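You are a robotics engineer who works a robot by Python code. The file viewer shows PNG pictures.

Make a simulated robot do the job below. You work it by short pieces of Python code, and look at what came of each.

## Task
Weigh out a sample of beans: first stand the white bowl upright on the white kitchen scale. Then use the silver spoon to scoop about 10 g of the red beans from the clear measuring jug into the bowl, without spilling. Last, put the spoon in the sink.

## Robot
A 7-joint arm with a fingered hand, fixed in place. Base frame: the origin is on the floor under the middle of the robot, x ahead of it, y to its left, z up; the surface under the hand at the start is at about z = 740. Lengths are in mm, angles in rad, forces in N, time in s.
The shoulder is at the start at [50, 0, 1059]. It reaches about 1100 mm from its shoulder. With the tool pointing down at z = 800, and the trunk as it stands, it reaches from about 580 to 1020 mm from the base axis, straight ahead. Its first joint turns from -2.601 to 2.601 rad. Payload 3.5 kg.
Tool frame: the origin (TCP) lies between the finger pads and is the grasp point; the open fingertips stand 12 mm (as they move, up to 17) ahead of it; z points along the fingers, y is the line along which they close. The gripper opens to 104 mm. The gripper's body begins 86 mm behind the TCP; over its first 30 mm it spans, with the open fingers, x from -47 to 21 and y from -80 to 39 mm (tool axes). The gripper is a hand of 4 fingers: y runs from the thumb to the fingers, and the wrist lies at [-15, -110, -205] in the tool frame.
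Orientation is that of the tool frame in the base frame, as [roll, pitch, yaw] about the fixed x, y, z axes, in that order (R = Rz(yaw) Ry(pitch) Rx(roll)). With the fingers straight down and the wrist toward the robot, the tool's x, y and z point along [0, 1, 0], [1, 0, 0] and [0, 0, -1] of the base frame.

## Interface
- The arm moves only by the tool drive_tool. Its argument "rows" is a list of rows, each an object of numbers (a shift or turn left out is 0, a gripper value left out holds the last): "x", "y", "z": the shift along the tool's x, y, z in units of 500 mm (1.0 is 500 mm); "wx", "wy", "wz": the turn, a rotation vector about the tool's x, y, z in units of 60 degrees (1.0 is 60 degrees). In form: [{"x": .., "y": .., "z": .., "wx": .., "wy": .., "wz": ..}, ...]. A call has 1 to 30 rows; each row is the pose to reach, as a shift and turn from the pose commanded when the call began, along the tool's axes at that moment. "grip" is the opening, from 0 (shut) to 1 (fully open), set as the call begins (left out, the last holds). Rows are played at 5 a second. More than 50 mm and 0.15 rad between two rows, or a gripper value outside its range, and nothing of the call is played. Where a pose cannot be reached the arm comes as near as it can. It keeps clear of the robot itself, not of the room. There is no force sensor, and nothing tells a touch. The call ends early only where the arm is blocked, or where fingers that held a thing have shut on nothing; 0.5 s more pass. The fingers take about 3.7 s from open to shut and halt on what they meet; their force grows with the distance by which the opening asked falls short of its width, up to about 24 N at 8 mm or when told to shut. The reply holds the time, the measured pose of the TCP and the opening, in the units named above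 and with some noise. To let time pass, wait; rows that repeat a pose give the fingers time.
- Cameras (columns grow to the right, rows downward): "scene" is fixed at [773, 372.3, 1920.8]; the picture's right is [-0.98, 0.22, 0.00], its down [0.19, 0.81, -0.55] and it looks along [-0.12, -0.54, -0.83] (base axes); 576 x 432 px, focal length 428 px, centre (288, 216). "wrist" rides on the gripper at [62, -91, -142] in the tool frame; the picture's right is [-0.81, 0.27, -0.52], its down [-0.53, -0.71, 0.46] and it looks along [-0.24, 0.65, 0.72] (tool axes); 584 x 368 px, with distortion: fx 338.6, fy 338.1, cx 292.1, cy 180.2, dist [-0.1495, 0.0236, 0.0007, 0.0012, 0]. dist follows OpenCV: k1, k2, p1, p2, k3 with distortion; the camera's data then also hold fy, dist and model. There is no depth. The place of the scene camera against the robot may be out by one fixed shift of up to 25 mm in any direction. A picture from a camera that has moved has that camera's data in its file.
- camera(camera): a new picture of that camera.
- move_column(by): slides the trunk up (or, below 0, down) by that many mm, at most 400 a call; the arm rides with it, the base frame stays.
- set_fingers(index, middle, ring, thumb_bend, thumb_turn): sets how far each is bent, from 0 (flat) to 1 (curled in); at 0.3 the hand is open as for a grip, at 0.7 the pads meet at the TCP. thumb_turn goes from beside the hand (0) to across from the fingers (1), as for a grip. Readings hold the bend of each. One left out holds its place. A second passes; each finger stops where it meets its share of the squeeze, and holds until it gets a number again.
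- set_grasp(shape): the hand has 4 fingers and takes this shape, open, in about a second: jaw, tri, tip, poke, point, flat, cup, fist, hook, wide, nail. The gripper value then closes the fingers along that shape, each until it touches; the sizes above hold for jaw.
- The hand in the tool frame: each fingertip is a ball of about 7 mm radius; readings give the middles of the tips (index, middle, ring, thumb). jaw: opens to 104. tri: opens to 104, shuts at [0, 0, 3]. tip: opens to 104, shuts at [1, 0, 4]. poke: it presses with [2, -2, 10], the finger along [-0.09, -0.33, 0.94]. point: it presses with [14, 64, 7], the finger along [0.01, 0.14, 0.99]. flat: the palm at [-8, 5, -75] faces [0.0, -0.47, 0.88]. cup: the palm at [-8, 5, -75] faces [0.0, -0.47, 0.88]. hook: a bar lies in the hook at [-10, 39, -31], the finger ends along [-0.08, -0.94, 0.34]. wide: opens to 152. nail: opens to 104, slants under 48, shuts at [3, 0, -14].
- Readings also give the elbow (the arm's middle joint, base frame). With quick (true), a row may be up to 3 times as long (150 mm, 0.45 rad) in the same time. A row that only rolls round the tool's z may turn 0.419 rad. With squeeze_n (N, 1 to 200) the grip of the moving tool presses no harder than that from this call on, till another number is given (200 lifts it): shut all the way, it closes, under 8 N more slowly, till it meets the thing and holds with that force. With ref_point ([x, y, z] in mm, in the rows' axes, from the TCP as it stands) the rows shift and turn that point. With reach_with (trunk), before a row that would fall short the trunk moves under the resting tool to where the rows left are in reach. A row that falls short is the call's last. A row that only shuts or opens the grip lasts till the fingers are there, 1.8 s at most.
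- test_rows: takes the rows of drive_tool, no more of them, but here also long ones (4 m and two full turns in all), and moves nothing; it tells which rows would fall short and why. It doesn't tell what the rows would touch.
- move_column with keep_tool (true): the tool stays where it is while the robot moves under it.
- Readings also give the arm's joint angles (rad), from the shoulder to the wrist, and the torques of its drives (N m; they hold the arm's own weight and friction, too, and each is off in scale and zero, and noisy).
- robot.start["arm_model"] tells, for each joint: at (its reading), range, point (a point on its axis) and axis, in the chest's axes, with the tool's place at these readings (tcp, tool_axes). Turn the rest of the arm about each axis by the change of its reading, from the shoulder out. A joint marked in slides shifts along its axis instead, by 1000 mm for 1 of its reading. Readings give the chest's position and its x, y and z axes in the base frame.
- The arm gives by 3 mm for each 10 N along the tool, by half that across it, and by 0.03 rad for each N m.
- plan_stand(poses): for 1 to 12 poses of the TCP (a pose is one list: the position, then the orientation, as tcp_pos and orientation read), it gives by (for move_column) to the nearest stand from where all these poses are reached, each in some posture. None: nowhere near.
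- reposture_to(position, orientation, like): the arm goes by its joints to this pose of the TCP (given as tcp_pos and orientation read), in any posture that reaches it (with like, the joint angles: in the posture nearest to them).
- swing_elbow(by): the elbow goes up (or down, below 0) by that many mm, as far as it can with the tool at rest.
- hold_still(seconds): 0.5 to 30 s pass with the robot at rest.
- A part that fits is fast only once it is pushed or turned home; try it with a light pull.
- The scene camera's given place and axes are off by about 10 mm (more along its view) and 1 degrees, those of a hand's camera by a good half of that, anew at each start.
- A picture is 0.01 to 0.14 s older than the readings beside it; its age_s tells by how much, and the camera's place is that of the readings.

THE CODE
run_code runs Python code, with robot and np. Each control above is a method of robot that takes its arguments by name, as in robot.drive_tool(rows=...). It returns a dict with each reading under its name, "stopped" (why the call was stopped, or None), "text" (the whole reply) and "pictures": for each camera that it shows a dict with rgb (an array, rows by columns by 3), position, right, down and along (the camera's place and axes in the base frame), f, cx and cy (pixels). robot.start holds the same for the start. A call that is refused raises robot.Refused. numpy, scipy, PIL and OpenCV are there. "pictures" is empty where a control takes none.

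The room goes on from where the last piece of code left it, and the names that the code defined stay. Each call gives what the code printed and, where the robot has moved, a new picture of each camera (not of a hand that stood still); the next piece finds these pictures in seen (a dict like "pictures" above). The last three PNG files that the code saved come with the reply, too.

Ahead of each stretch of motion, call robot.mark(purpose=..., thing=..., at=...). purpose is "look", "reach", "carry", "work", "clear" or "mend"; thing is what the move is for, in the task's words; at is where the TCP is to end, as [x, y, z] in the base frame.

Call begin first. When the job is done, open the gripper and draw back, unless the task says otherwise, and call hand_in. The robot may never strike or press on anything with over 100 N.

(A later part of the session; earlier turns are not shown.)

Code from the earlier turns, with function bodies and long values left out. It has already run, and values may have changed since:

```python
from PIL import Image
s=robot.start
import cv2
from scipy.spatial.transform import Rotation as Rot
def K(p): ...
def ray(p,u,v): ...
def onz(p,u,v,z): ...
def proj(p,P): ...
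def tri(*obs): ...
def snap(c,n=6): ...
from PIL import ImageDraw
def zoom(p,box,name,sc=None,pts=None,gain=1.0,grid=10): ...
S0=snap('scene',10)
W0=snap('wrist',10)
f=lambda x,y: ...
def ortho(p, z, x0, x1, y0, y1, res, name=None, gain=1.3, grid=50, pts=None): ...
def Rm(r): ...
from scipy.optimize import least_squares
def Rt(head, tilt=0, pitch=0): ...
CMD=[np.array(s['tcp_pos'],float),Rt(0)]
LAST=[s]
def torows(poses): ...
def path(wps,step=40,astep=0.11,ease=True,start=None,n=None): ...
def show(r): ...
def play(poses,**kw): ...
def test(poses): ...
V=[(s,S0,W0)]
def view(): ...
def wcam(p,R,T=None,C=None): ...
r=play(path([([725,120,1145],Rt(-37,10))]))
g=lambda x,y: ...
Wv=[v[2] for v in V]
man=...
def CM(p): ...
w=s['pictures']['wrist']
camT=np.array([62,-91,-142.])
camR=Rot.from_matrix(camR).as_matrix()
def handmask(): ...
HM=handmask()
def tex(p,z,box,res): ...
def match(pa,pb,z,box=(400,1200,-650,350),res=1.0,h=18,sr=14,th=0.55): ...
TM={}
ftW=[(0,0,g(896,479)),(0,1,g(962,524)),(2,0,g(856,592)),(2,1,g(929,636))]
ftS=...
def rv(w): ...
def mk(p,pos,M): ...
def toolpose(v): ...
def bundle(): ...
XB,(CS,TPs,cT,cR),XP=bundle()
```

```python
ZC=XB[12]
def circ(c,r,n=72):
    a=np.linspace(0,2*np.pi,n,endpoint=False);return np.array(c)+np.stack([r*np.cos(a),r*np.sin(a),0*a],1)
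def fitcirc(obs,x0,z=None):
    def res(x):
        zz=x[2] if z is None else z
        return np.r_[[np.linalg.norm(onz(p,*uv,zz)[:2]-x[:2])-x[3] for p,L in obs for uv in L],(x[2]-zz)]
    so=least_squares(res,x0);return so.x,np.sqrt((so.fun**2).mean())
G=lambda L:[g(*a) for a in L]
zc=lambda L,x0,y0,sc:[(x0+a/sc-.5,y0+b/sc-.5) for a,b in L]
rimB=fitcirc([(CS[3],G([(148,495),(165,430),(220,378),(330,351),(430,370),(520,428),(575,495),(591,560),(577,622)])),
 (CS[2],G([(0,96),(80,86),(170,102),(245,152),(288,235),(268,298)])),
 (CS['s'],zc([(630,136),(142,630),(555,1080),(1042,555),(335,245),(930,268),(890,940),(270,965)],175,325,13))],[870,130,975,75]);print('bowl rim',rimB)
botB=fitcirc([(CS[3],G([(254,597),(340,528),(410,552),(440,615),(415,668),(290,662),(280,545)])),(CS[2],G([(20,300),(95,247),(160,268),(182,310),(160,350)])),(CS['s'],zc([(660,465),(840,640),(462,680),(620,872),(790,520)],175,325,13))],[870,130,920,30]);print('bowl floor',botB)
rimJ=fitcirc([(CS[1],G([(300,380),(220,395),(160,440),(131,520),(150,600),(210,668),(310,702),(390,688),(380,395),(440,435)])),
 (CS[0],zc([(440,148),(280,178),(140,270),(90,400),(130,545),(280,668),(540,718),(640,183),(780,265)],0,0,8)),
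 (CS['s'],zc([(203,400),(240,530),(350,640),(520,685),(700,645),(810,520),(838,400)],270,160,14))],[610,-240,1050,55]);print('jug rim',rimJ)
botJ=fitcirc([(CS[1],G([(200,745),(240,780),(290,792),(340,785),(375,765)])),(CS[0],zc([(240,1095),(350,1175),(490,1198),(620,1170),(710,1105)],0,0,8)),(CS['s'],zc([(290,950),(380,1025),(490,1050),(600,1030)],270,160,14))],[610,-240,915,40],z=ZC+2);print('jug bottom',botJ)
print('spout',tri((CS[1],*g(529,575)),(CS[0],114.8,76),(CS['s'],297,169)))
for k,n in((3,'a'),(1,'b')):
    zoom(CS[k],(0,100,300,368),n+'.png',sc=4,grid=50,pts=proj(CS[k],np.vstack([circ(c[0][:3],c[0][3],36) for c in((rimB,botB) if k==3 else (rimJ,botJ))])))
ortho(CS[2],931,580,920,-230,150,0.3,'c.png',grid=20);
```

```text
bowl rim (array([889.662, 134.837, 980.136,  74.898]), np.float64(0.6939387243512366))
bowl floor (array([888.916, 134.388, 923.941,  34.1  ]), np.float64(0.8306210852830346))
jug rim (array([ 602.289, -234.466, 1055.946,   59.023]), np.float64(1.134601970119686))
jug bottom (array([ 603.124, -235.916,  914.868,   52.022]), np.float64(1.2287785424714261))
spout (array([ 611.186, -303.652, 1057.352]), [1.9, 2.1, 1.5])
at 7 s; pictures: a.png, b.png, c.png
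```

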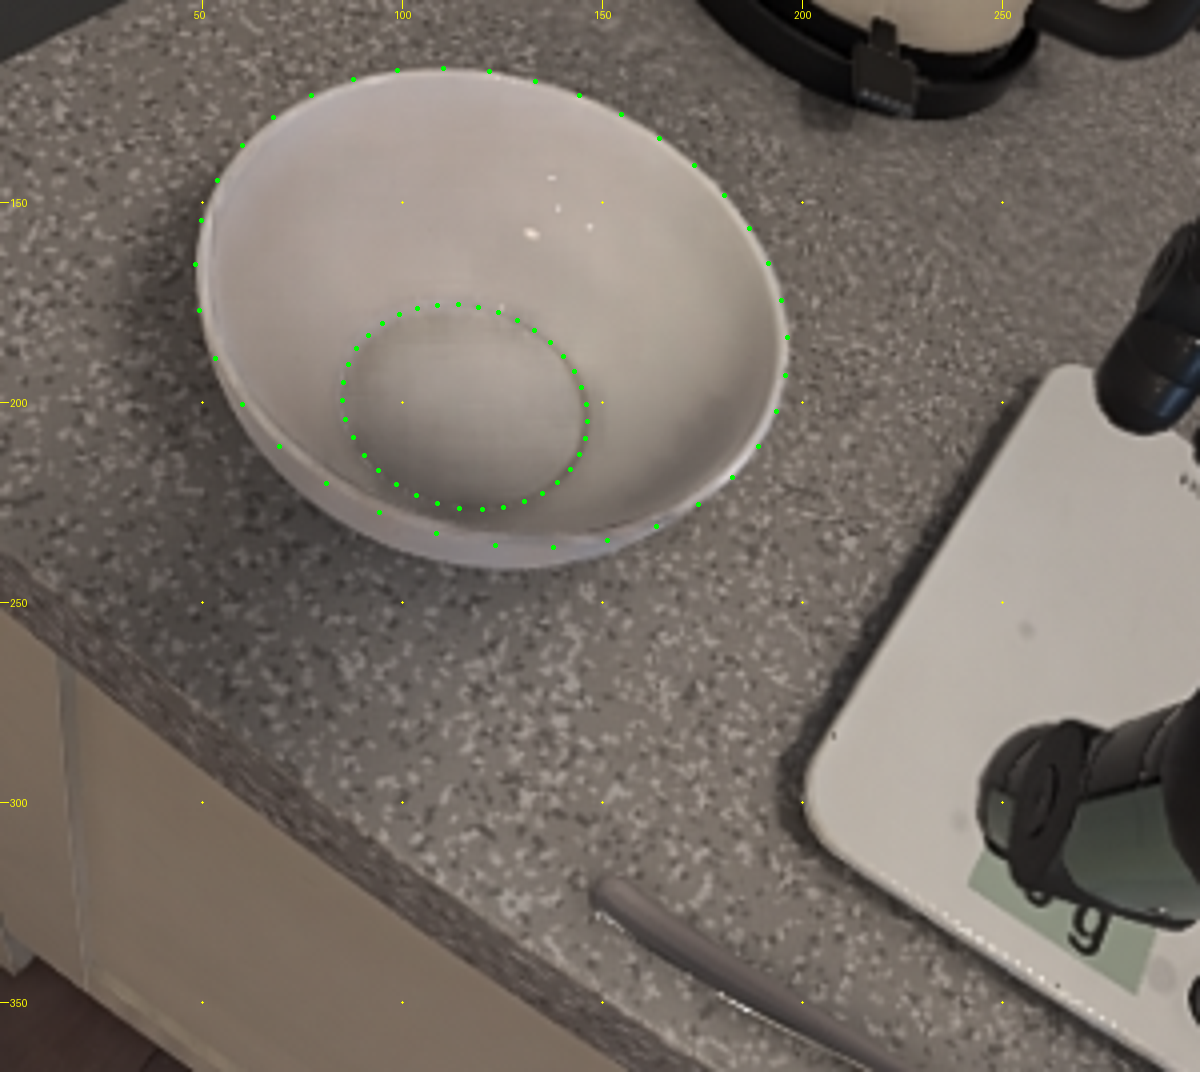

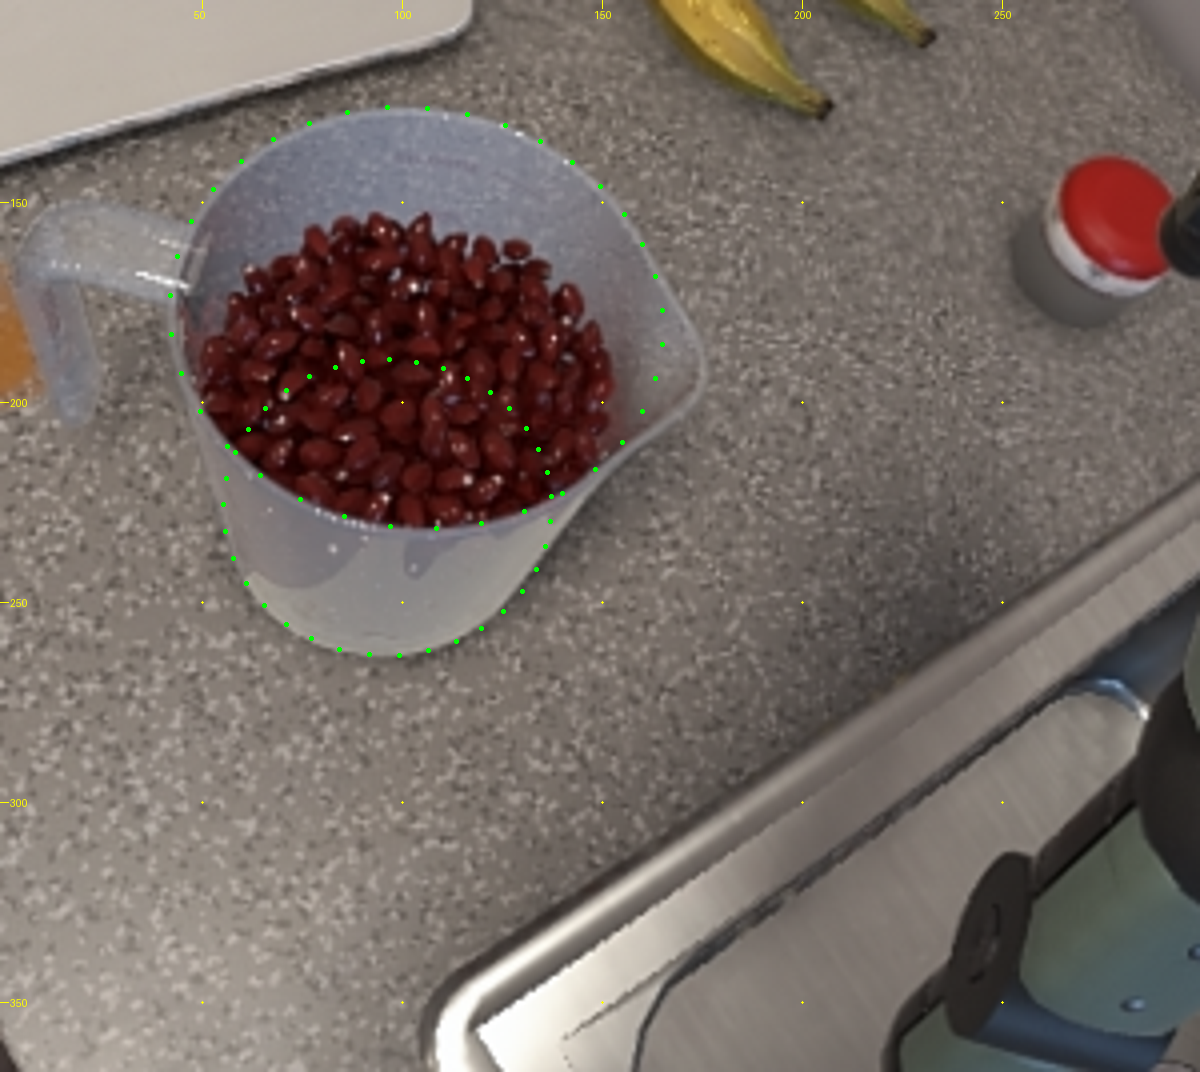

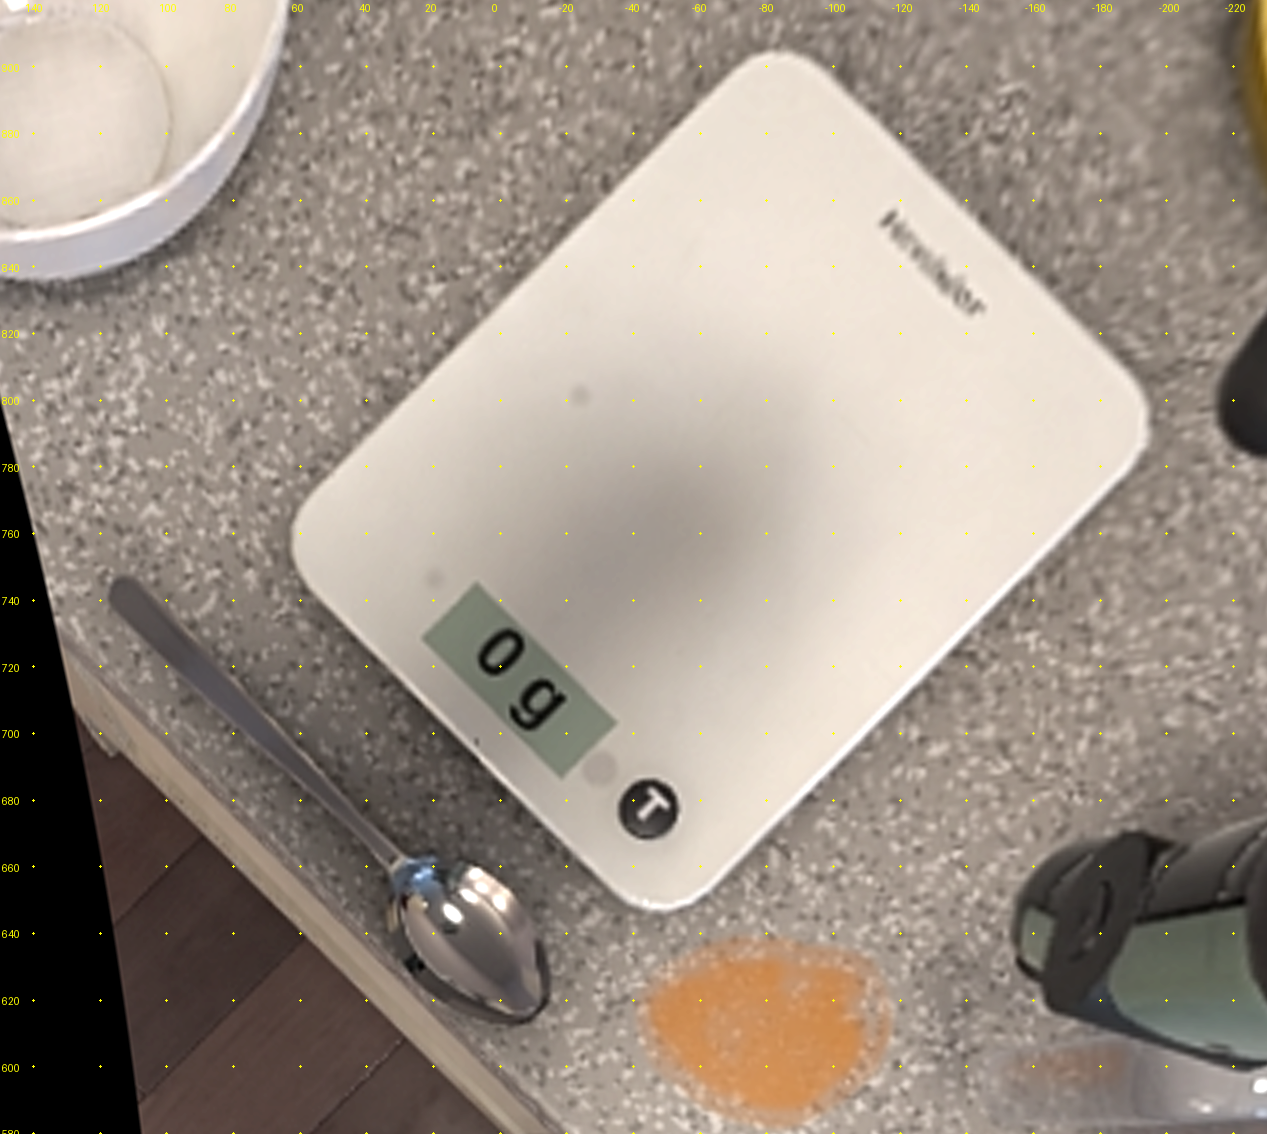

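```python
rimB=fitcirc([(CS[3],G([(148,495),(165,430),(220,378),(330,351),(430,370),(520,428),(575,495),(591,560),(577,622)])+zc([(300,455),(400,513),(540,543),(650,527)],0,100,4)),
 (CS[2],G([(0,96),(80,86),(170,102),(245,152),(288,235),(268,298),(190,353),(100,371),(10,358)])),
 (CS['s'],zc([(630,136),(142,630),(555,1080),(1042,555),(335,245),(930,268),(890,940),(270,965)],175,325,13))],[870,130,975,75]);print('bowl rim',rimB)
BC=rimB[0][:2]
for p,L in[(CS[3],zc([(520,568),(420,552),(330,503),(610,553)],0,100,4)),(CS[2],G([(100,398),(20,385),(180,381)]))]:
    for uv in L: print([ (z,round(float(np.linalg.norm(onz(p,*uv,z)[:2]-BC)),1)) for z in range(980,919,-10)])
zoom(CS[3],(40,110,205,250),'a.png',gain=1.3,pts=proj(CS[3],circ(rimB[0][:3],rimB[0][3],24)))
zoom(CS[2],(10,190,140,340),'b.png',gain=1.5)
zoom(CS[3],(135,305,240,368),'c.png',gain=1.5)
```

```text
bowl rim (array([889.902, 134.694, 980.5  ,  74.543]), np.float64(0.734843019236534))
[(980, 80.3), (970, 75.3), (960, 70.4), (950, 65.6), (940, 60.9), (930, 56.4), (920, 52.1)]
[(980, 80.6), (970, 75.2), (960, 69.8), (950, 64.4), (940, 59.0), (930, 53.6), (920, 48.2)]
[(980, 78.6), (970, 73.4), (960, 68.2), (950, 63.1), (940, 58.2), (930, 53.3), (920, 48.6)]
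[(980, 78.2), (970, 74.2), (960, 70.4), (950, 67.0), (940, 64.0), (930, 61.5), (920, 59.5)]
[(980, 85.8), (970, 79.2), (960, 72.5), (950, 65.8), (940, 59.1), (930, 52.4), (920, 45.8)]
[(980, 83.3), (970, 77.2), (960, 71.2), (950, 65.3), (940, 59.8), (930, 54.5), (920, 49.7)]
[(980, 84.3), (970, 78.1), (960, 71.9), (950, 66.0), (940, 60.2), (930, 54.7), (920, 49.5)]
at 7 s; pictures: a.png, b.png, c.png
```

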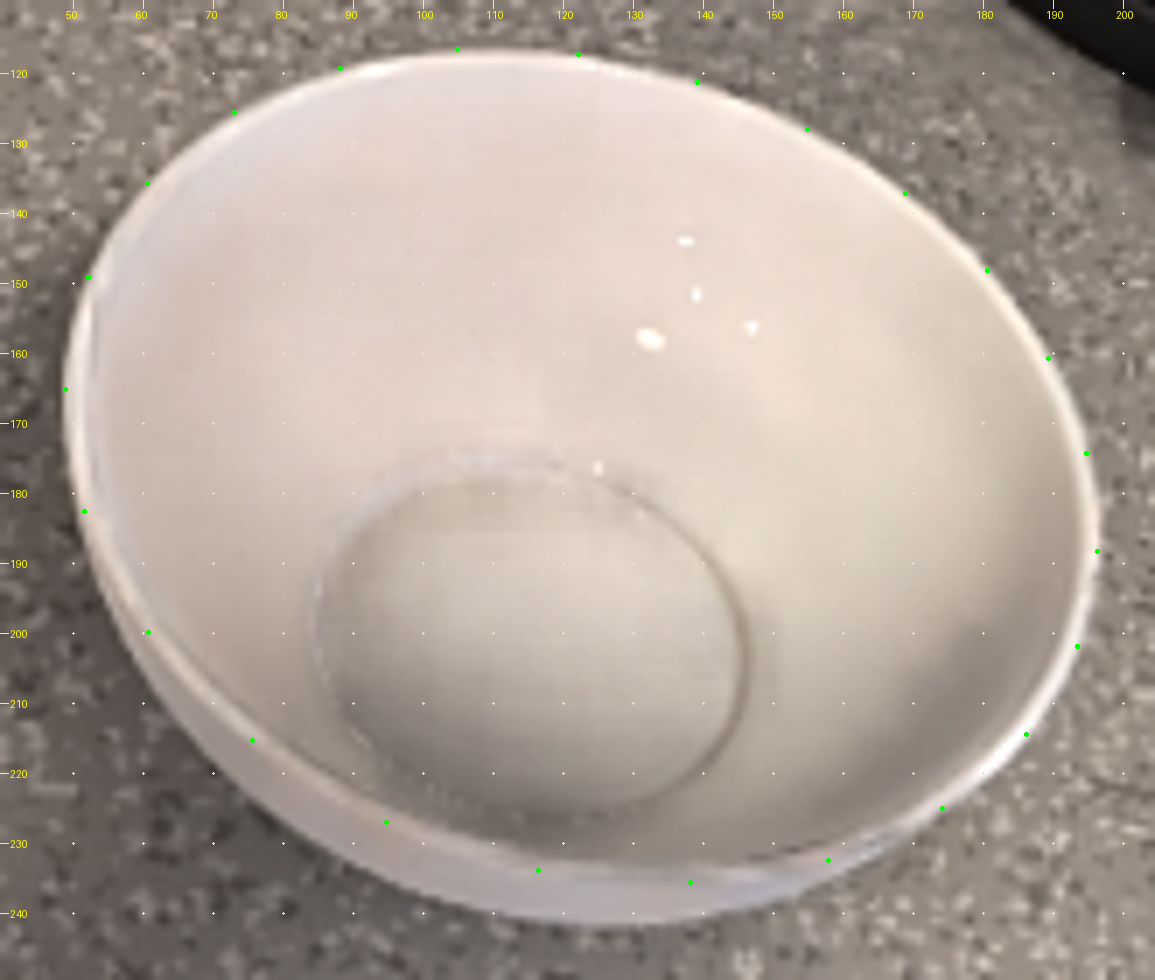

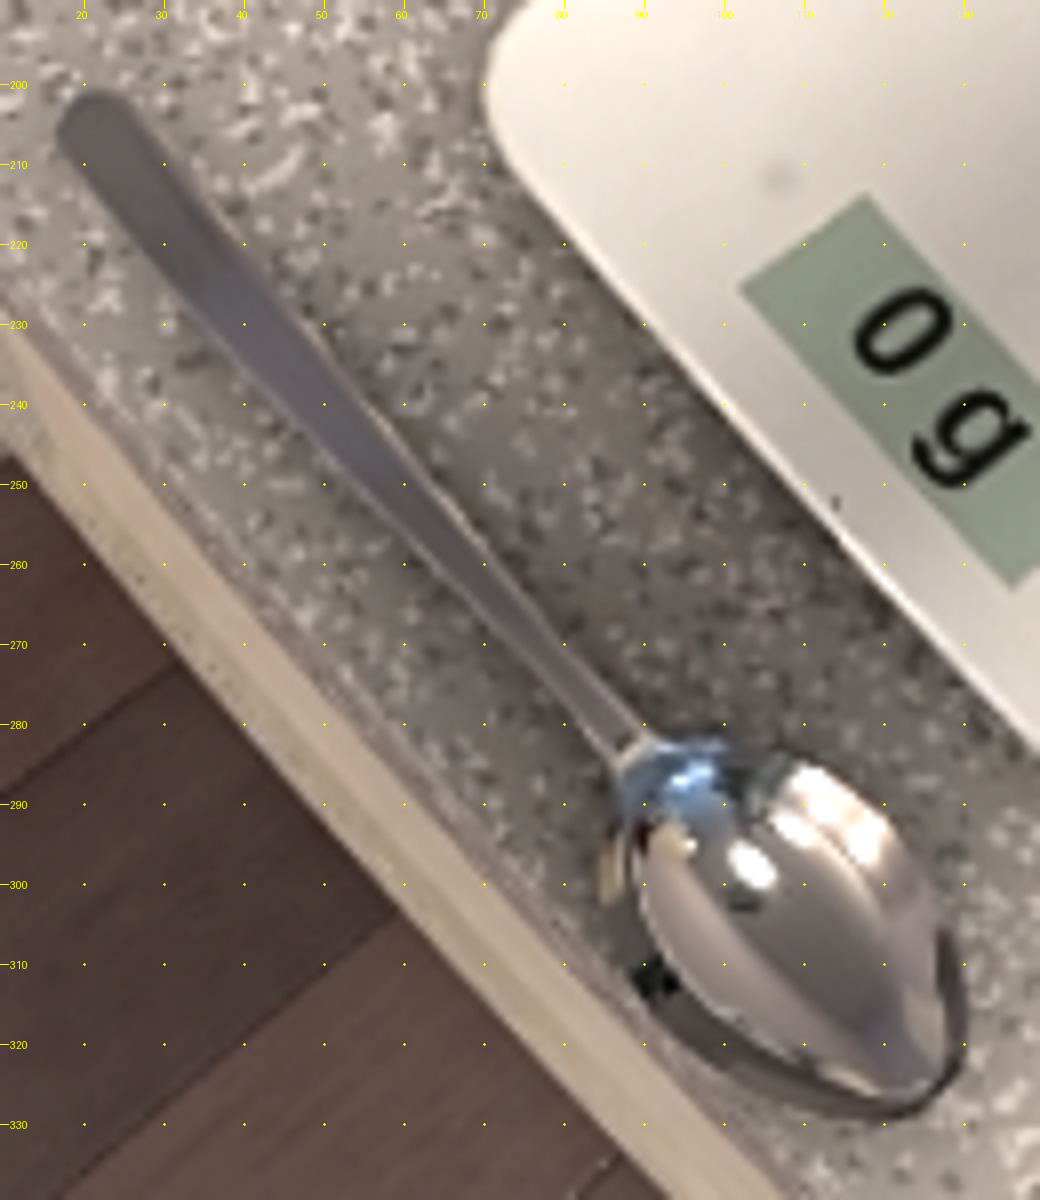

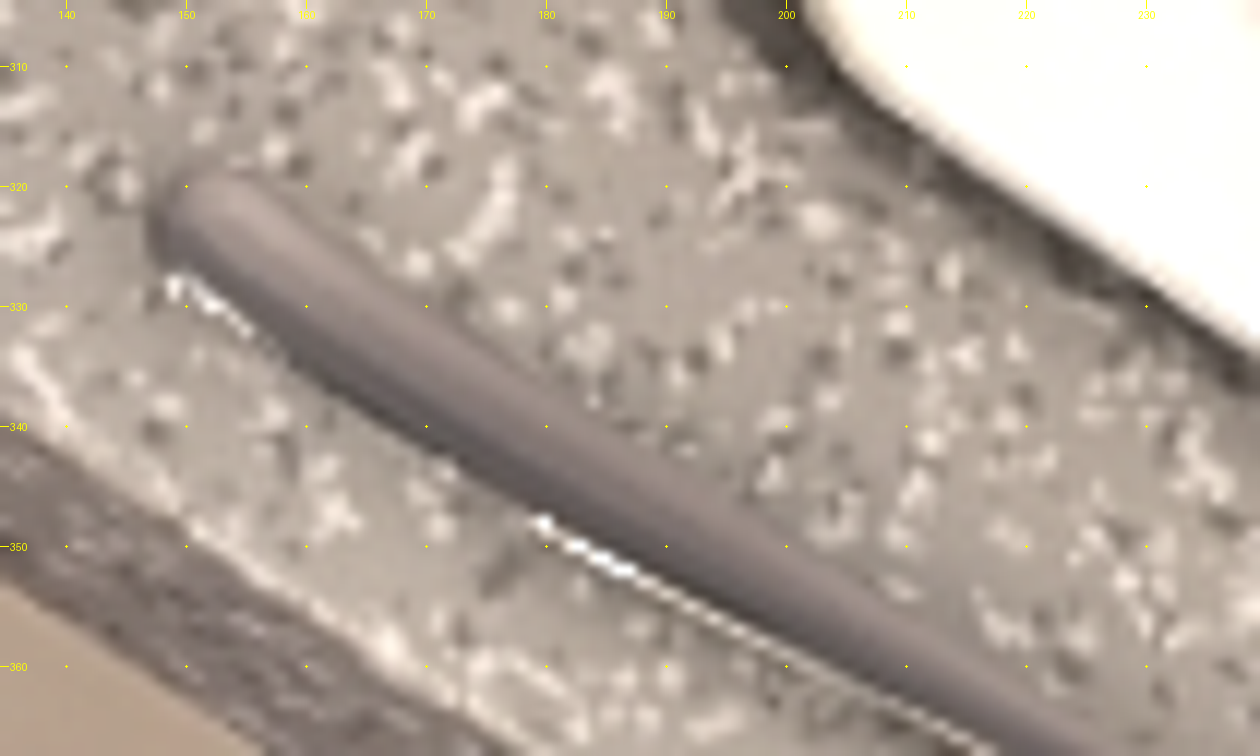

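```python
def wc(p):
    # calibrated wrist camera + tool pose from a raw picture
    R=CM(p)@camR.T;t=p['position']-R@camT
    return mk(p,t+R@cT,R@cR),t,R
def look(n=5):
    sc=snap('scene',n);w=snap('wrist',n);v=(LAST[0],sc,w);ALL.append(v)
    t,R=toolpose(v);S=dict(CS['s']);S['rgb']=sc['rgb']
    W=mk(w,t+R@cT,R@cR);W['t']=t;W['R']=R
    return S,W
ALL=[]
Rg=Rt(-45,24);hd=np.array([.7071,-.7071,0]);xd=np.array([.7071,.7071,0])
Pg=np.array([*BC,960.5])-68.5*hd+4*xd
print(Pg)
ps=path([(Pg-80*Rg[:,2],Rg),(Pg-35*Rg[:,2],Rg)],step=32,ease=False,n=None)
ps=path([(Pg-85*Rg[:,2],Rg),(Pg-40*Rg[:,2],Rg),(Pg,Rg)],step=26)
test(ps)
robot.mark(purpose='reach',thing='white bowl',at=Pg.tolist())
r=play(ps)
S,W=look()
zoom(W,(0,0,584,368),'a.png',sc=3,grid=50,pts=proj(W,np.vstack([circ(c[0][:3],c[0][3],36) for c in(rimB,botB)])))
```

```text
[844.294 185.959 960.5  ]
every row is in reach
fingertips at the last pose, as now bent (base frame): [[869.0, 170.0, 970.0], [857.0, 158.0, 970.0], [845.0, 147.0, 974.0], [826.0, 204.0, 947.0]]
t 10.7 stop None tcp [846.4, 185.8, 960.3] err [ 2.1 -0.2 -0.2] [0.19 0.1  0.07] grip 41.6 
 q [-0.435, 1.634, 0.182, 0.143, -1.019, -1.299, 1.34] tq [0.64, 21.6, 2.89, 0.72, -0.72, 0.22, -0.22] chest 1058.7
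at 11 s; pictures: scene, wrist, a.png
```

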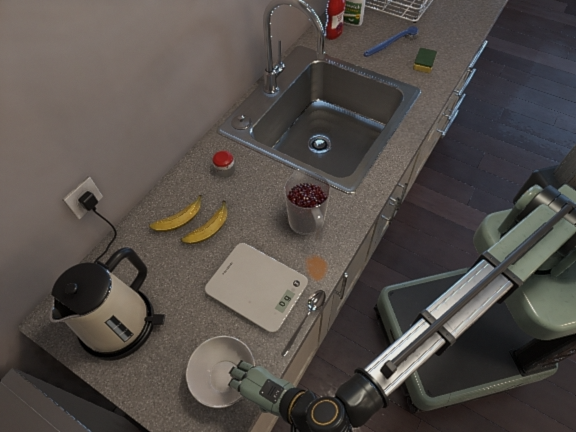

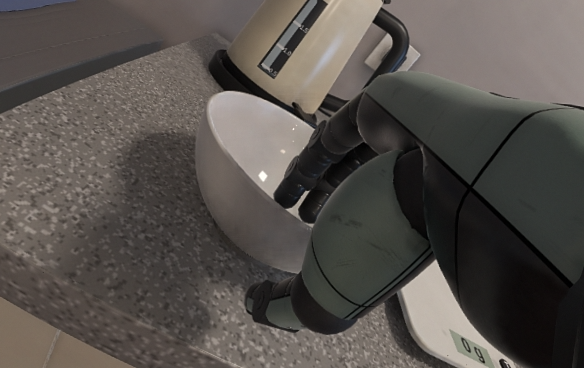

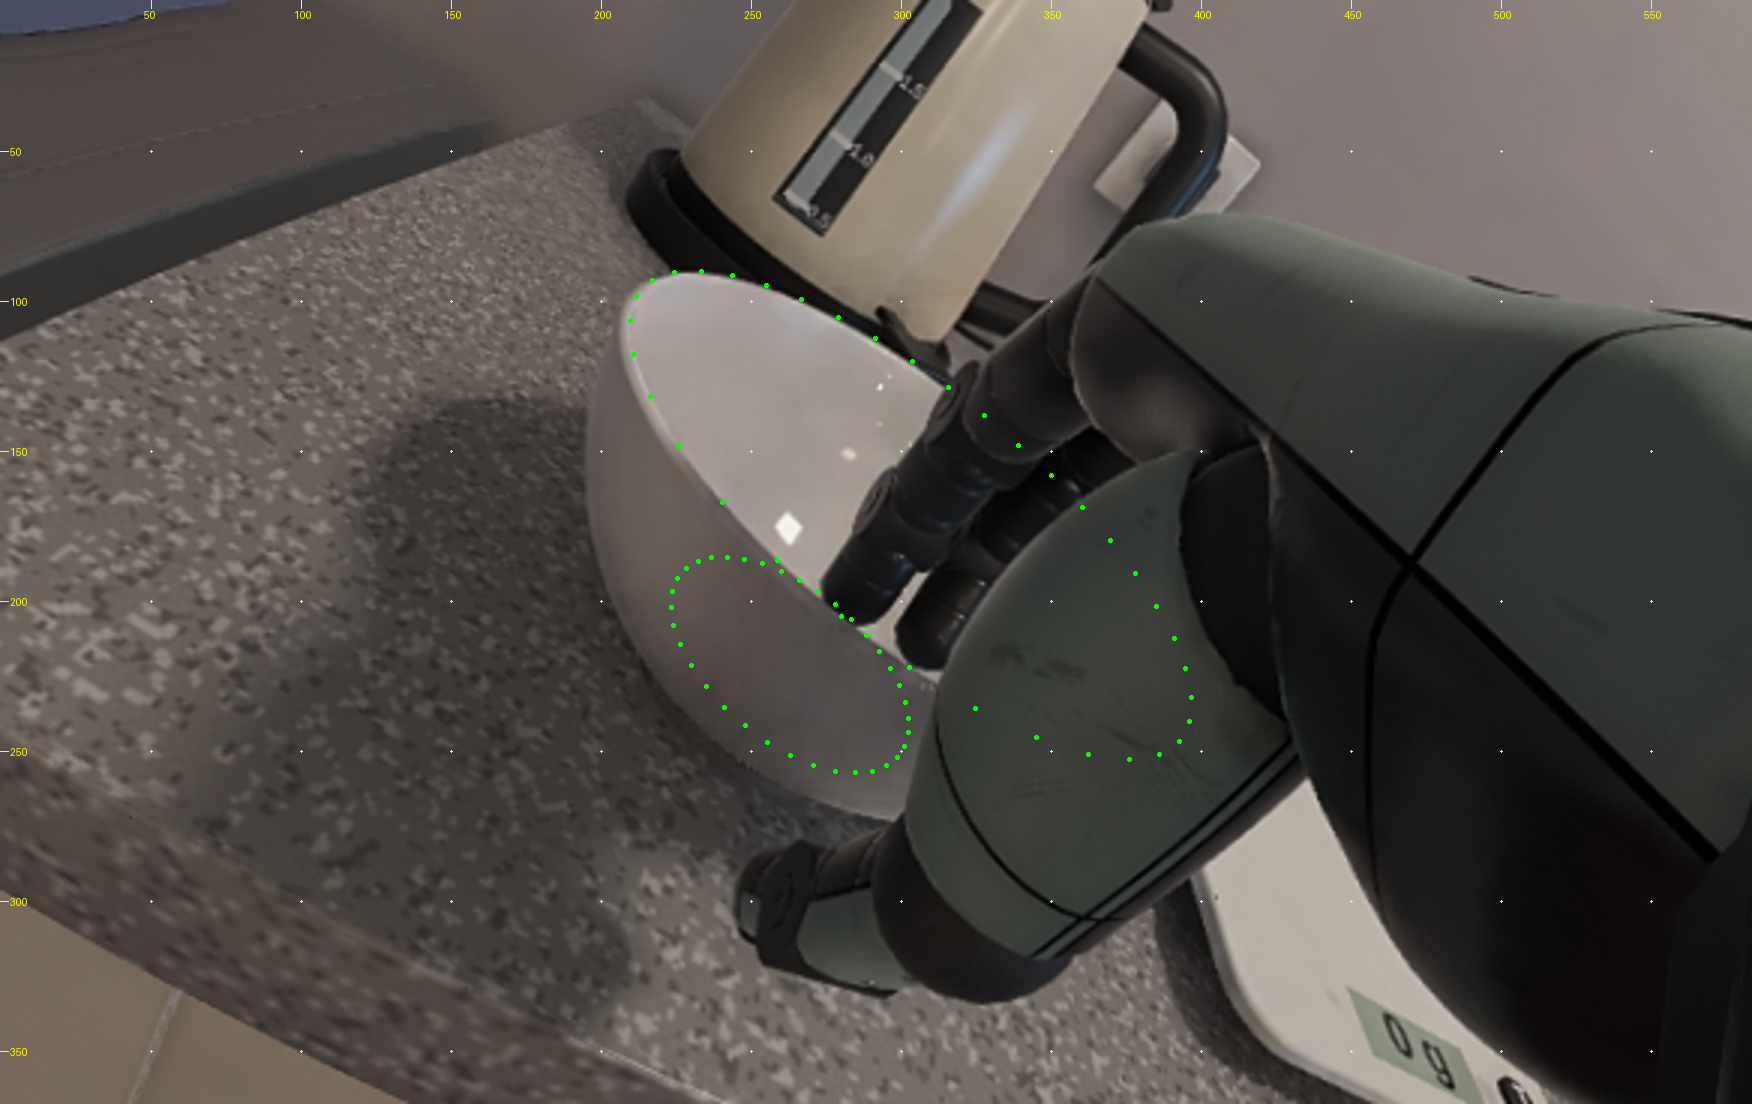

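```python
Wb0=W
r=play([tuple(CMD)],grip=0.0)
print(r['fingertips'],r['bend'])
S,W=look();Wb1=W
zoom(W,(150,60,400,330),'a.png',grid=50,gain=1.4,pts=proj(W,circ(rimB[0][:3],rimB[0][3],36)))
```

```text
t 13.4 stop None tcp [845.0, 184.3, 961.2] err [ 0.7 -1.7  0.7] [0.3  0.1  0.07] grip 5.8 
 q [-0.435, 1.634, 0.18, 0.141, -1.018, -1.299, 1.339] tq [-0.09, 21.56, 3.21, 0.93, -0.75, 0.29, -0.11] chest 1058.7
[[3.8, 8.7, 4.2], [-11.5, 7.0, 2.9], [-28.4, 9.3, -1.3], [1.1, -11.1, 1.6]] [0.68, 0.7, 0.69, 0.65, 1.0]
at 13 s; pictures: scene, wrist, a.png
```

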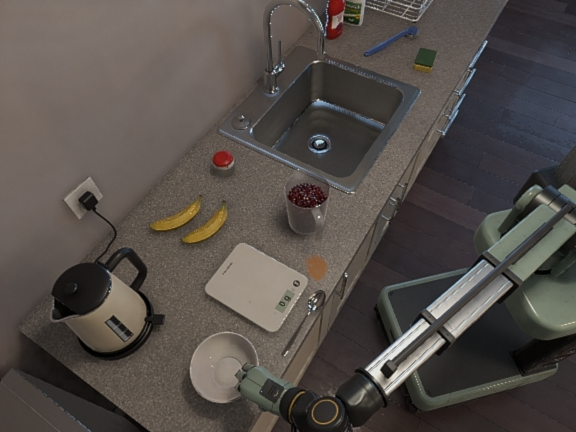

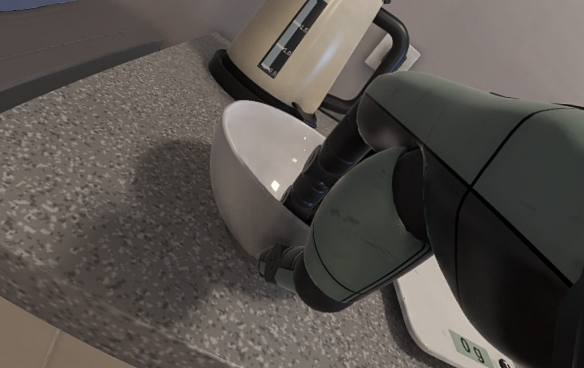

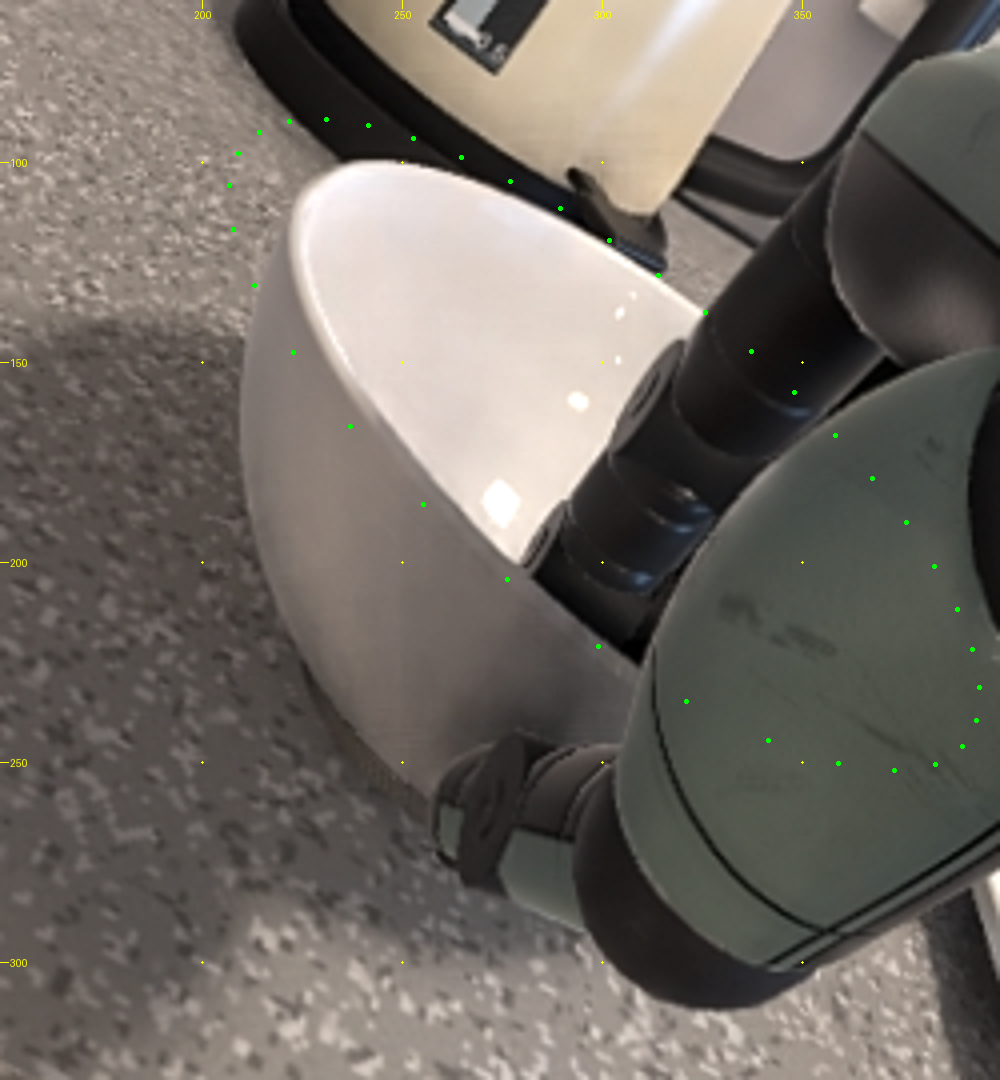

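```python
robot.mark(purpose='carry',thing='white bowl',at=[752,-25,979])
r=play(path([(Pg+[0,0,25],Rg),(Pg+[-12,-28,55],Rg)],step=16))
print(r['fingertips'],r['bend'])
S,W=look();Wb2=W;Sb2=S
zoom(W,(150,60,400,330),'a.png',sc=4,grid=50,gain=1.4)
zoom(S,(180,305,280,405),'b.png',sc=10,gain=1.4)
```

```text
t 15.4 stop None tcp [832.6, 156.3, 1015.4] err [ 0.3 -1.7 -0.1] [-0.1   0.04  0.04] grip 2.0 
 q [-0.405, 1.712, 0.171, 0.134, -0.998, -1.314, 1.255] tq [0.77, 23.08, 7.04, 3.55, -1.37, 0.58, -0.21] chest 1058.7
[[5.3, 5.2, 4.0], [-11.1, 5.5, 4.0], [-28.0, 7.2, -0.7], [-0.8, -6.8, 1.4]] [0.7, 0.7, 0.7, 0.67, 1.0]
at 15 s; pictures: scene, wrist, a.png, b.png
```

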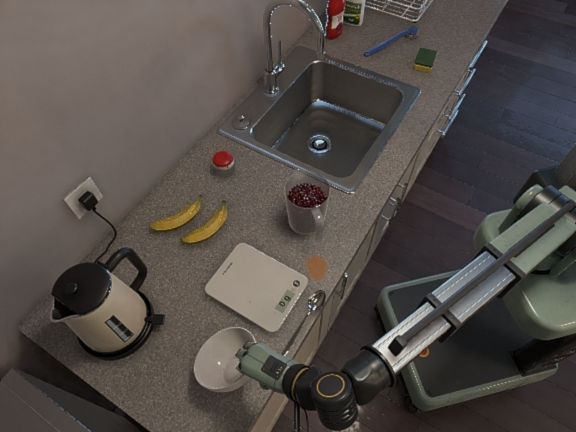

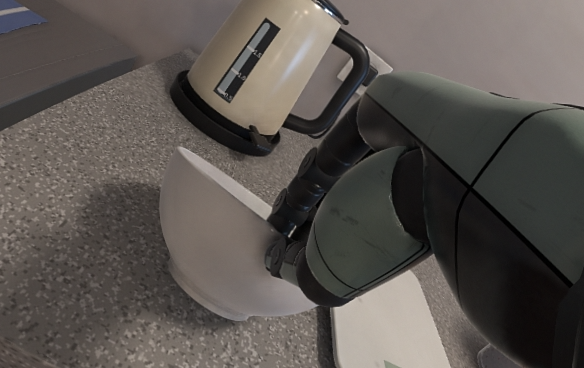

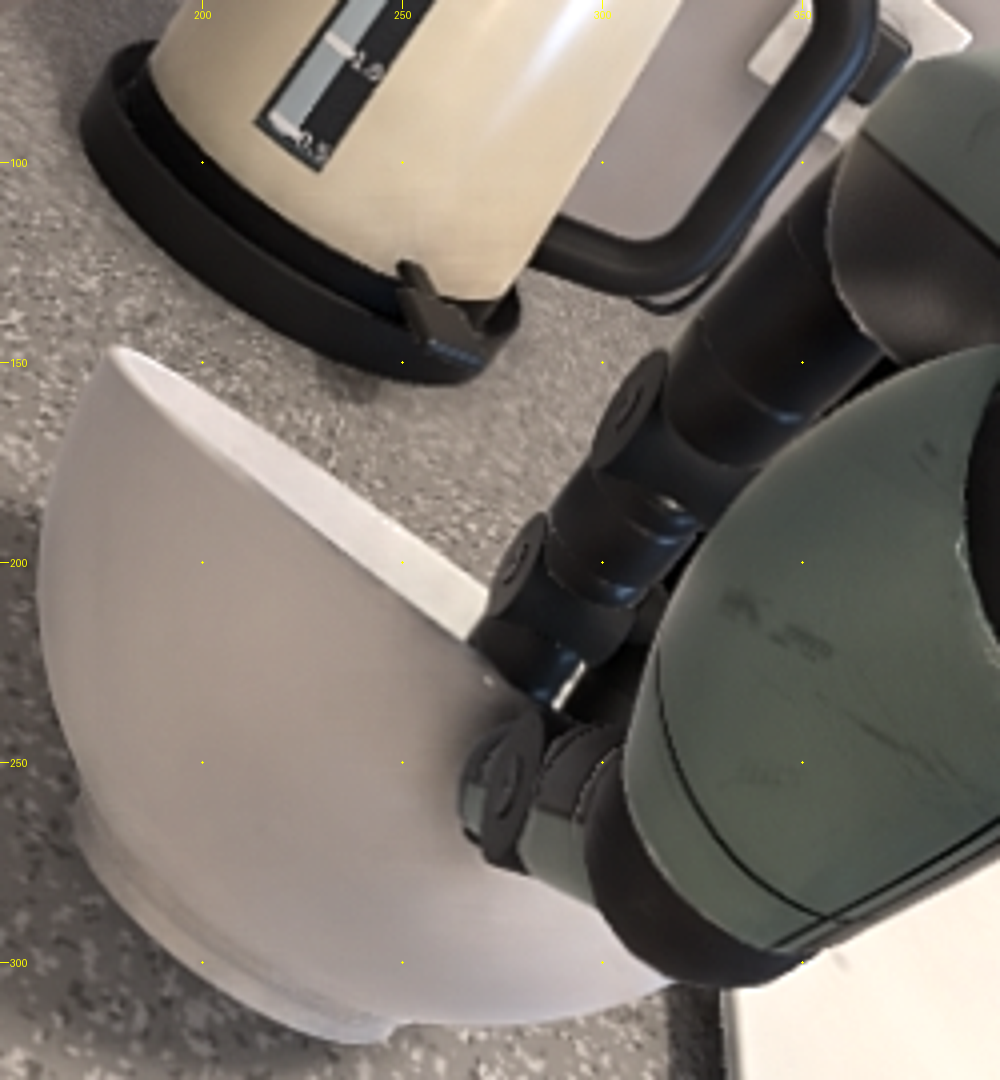

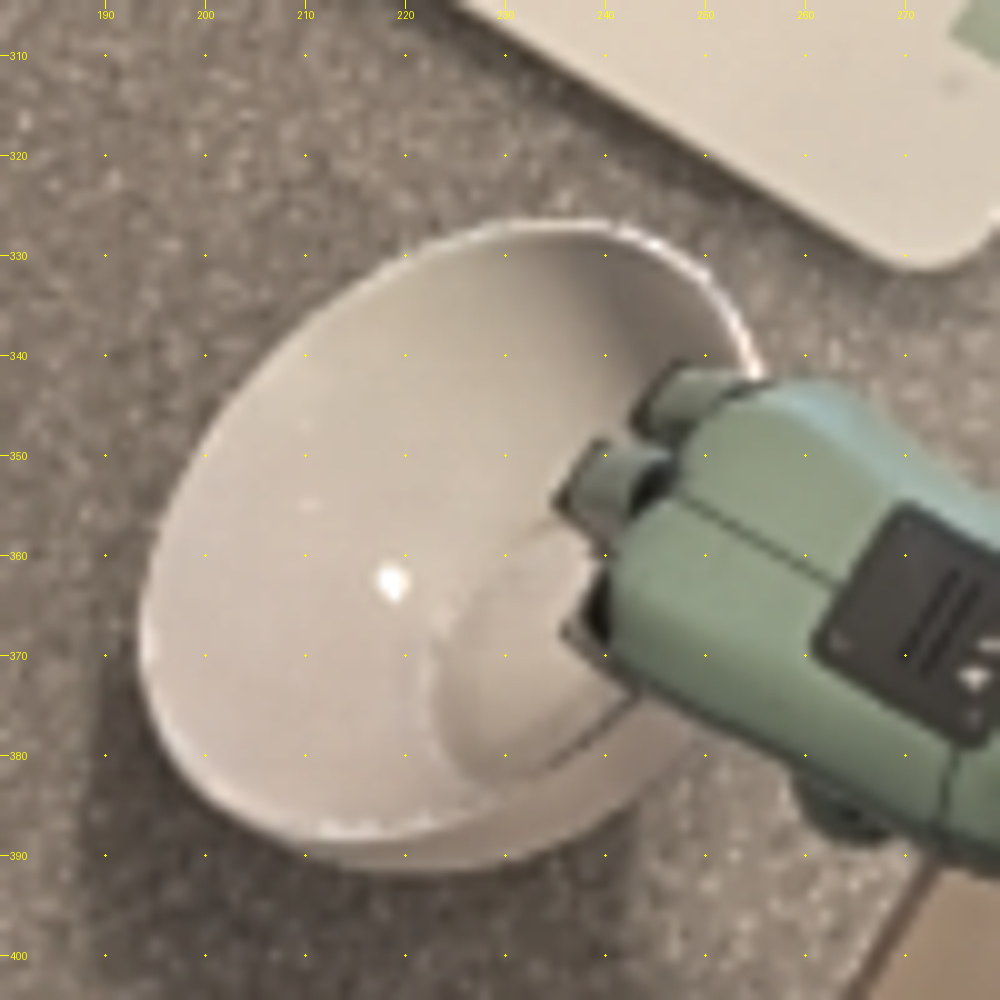

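```python
PROF=np.array([(74.3,67),(72.6,57),(69.8,47),(65,37),(58.5,27),(49,17),(36,8),(33,0)],float)
def bowlpts(c,R,n=180,prof=None):
    a=np.linspace(0,2*np.pi,n,endpoint=False)
    return np.vstack([np.stack([r*np.cos(a),r*np.sin(a),np.full(n,h-67.)],1) for r,h in (PROF if prof is None else prof)])@R.T+c
def dpoly(Q,uv):
    A=Q;B=np.roll(Q,-1,0);d=B-A;t=np.clip(((uv-A)*d).sum(1)/(d*d).sum(1),0,1);return np.linalg.norm(A+t[:,None]*d-uv,axis=1).min()
def fitbowl(obs,x0):
    def res(x):
        P=bowlpts(x[:3],rv([x[3],x[4],0]),prof=PROF[:1]);o=[]
        for p,L in obs:
            Q=proj(p,P);o+=[dpoly(Q,np.array(uv)) for uv in L]
        return np.array(o)
    so=least_squares(res,x0);x=so.x;return x[:3],rv([x[3],x[4],0]),x,np.sqrt((so.fun**2).mean())
c,Rb,x,e=fitbowl([(Wb2,zc([(110,348),(150,360),(300,458),(400,523),(485,583),(140,400),(240,480),(350,560),(460,640),(540,705)],150,60,4)),
 (Sb2,zc([(560,220),(680,250),(755,350),(400,260),(250,385),(160,550),(140,650),(200,795),(350,840),(480,812)],180,305,10))],[870,120,985,20,20])
print(x,e,np.hypot(*x[3:]),Rb[:,2]);P=bowlpts(c,Rb);print('lowest',P[P[:,2].argmin()],'foot centre',c-67*Rb[:,2])
tp=W['t']+np.array(r['fingertips'])@W['R'].T
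L=(tp-c)@Rb;print(np.hypot(L[:,0],L[:,1]),L[:,2])
S,W=look()
zoom(W,(150,60,400,330),'a.png',sc=4,grid=50,gain=1.4,pts=proj(W,bowlpts(c,Rb,40)))
print(np.abs(W['rgb'].astype(int)-Wb2['rgb']).mean())
```

```text
[875.707 110.645 989.217  20.629  16.25 ] 0.6087429781474498 26.260711053736184 [ 0.274 -0.348  0.897]
lowest [875.572 110.603 914.531] foot centre [857.363 133.932 929.132]
[62.398 62.796 69.904 71.807] [ -3.188  -2.135   3.026 -10.413]
1.8999280325590628
at 15 s; pictures: a.png
```

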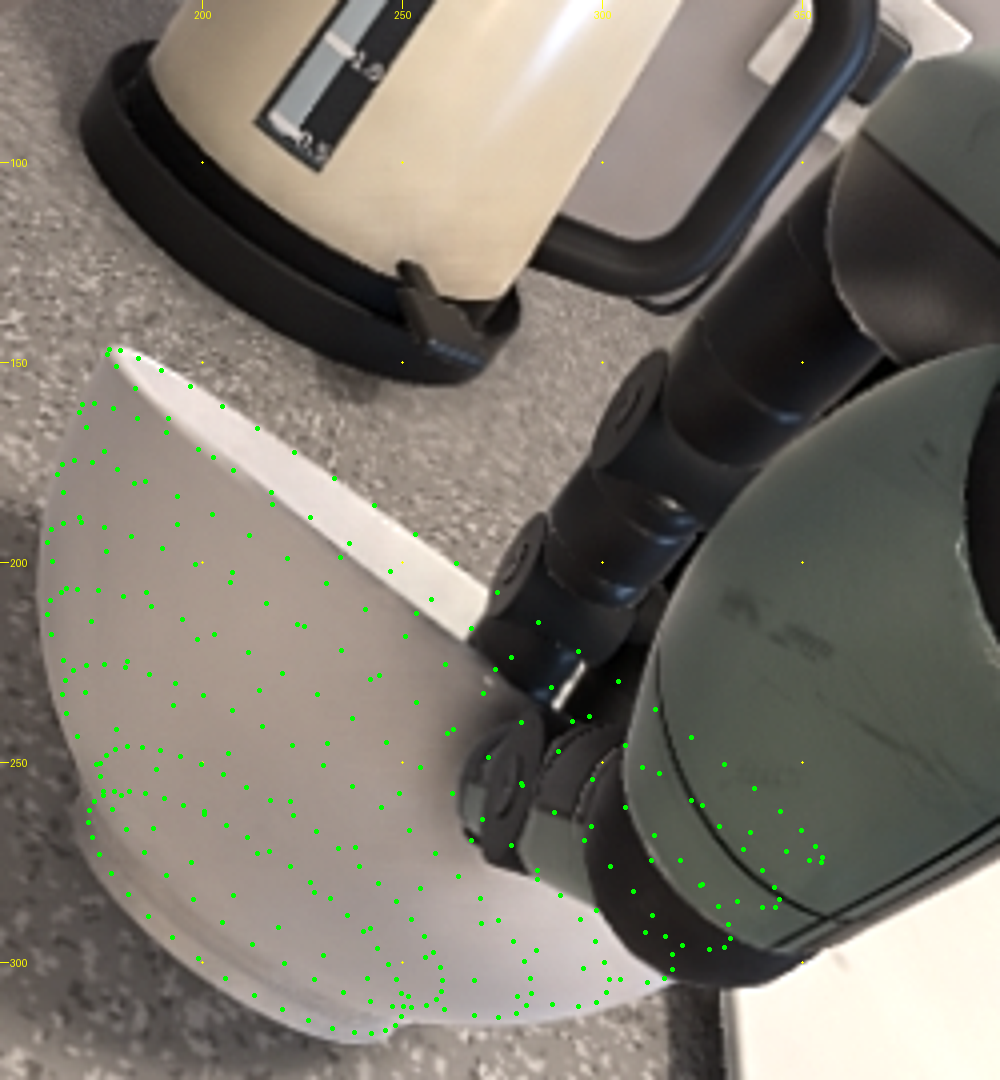

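```python
WT=mk(W0,cT,cR)
def onx(uv,x):
    o,d=ray(WT,*uv);return o+d*(x-o[0])/d[0]
for n,uv,xs in[('DIP',(515,562),(12,14,16)),('PIP',(626,402),(13,16,19)),('MCP',(865,190),(16,20,24)),('thIP',(503,790),(7,9,11)),('thMCP',(660,860),(8,12))]:
    print(n,[onx(zc([uv],150,60,4)[0],x).round(1).tolist() for x in xs])
print('open42',[onx(g(*uv),x).round(1).tolist() for uv,x in[((877,502),14),((950,402),16),((786,895),9)]])
print('open104',[onx(g(*uv),x).round(1).tolist() for uv,x in[((905,437),14),((962,385),16),((738,1005),9)]])
def sideview(W,x,name):
    # picture on the plane tool x=const : right=+y, down=+z
    q=mk(W,cT,cR);ys=np.arange(-80,80,.15);zs=np.arange(-110,30,.15);Y,Z=np.meshgrid(ys,zs)
    uv=proj(q,np.stack([np.full(Y.size,x),Y.ravel(),Z.ravel()],1)).astype('f4')
    a=cv2.remap(W['rgb'],uv[:,0].reshape(Y.shape),uv[:,1].reshape(Y.shape),cv2.INTER_CUBIC)
    im=Image.fromarray((255*(a/255.)**.6).astype('u1'));d=ImageDraw.Draw(im)
    for y in range(-70,80,10):
        d.text(((y+80)/.15,2),str(y),fill='yellow')
        for z in range(-100,30,10):
            U=(y+80)/.15;Vv=(z+110)/.15;d.ellipse([U-1,Vv-1,U+1,Vv+1],fill='yellow');d.text((2,Vv),str(z),fill='yellow')
    im.save(name)
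sideview(Wb2,8,'a.png')
zoom(V[2][1],(280,150,400,240),'b.png',gain=1.6)
zoom(V[1][1],(300,20,420,110),'c.png',gain=1.6)
```

```text
DIP [[12.0, 17.2, -5.3], [14.0, 12.5, -11.4], [16.0, 7.8, -17.5]]
PIP [[13.0, 31.5, -26.3], [16.0, 23.2, -34.3], [19.0, 15.0, -42.2]]
MCP [[16.0, 22.9, -75.4], [20.0, 12.0, -81.8], [24.0, 1.0, -88.3]]
thIP [[7.0, -17.7, -15.1], [9.0, -20.5, -20.2], [11.0, -23.3, -25.3]]
thMCP [[8.0, -37.8, -54.3], [12.0, -41.8, -61.4]]
open42 [[14.0, 35.5, -12.4], [16.0, 42.1, -35.2], [9.0, -39.2, -20.7]]
open104 [[14.0, 52.2, -13.8], [16.0, 44.3, -37.8], [9.0, -53.7, -17.8]]
at 15 s; pictures: a.png, b.png, c.png
```

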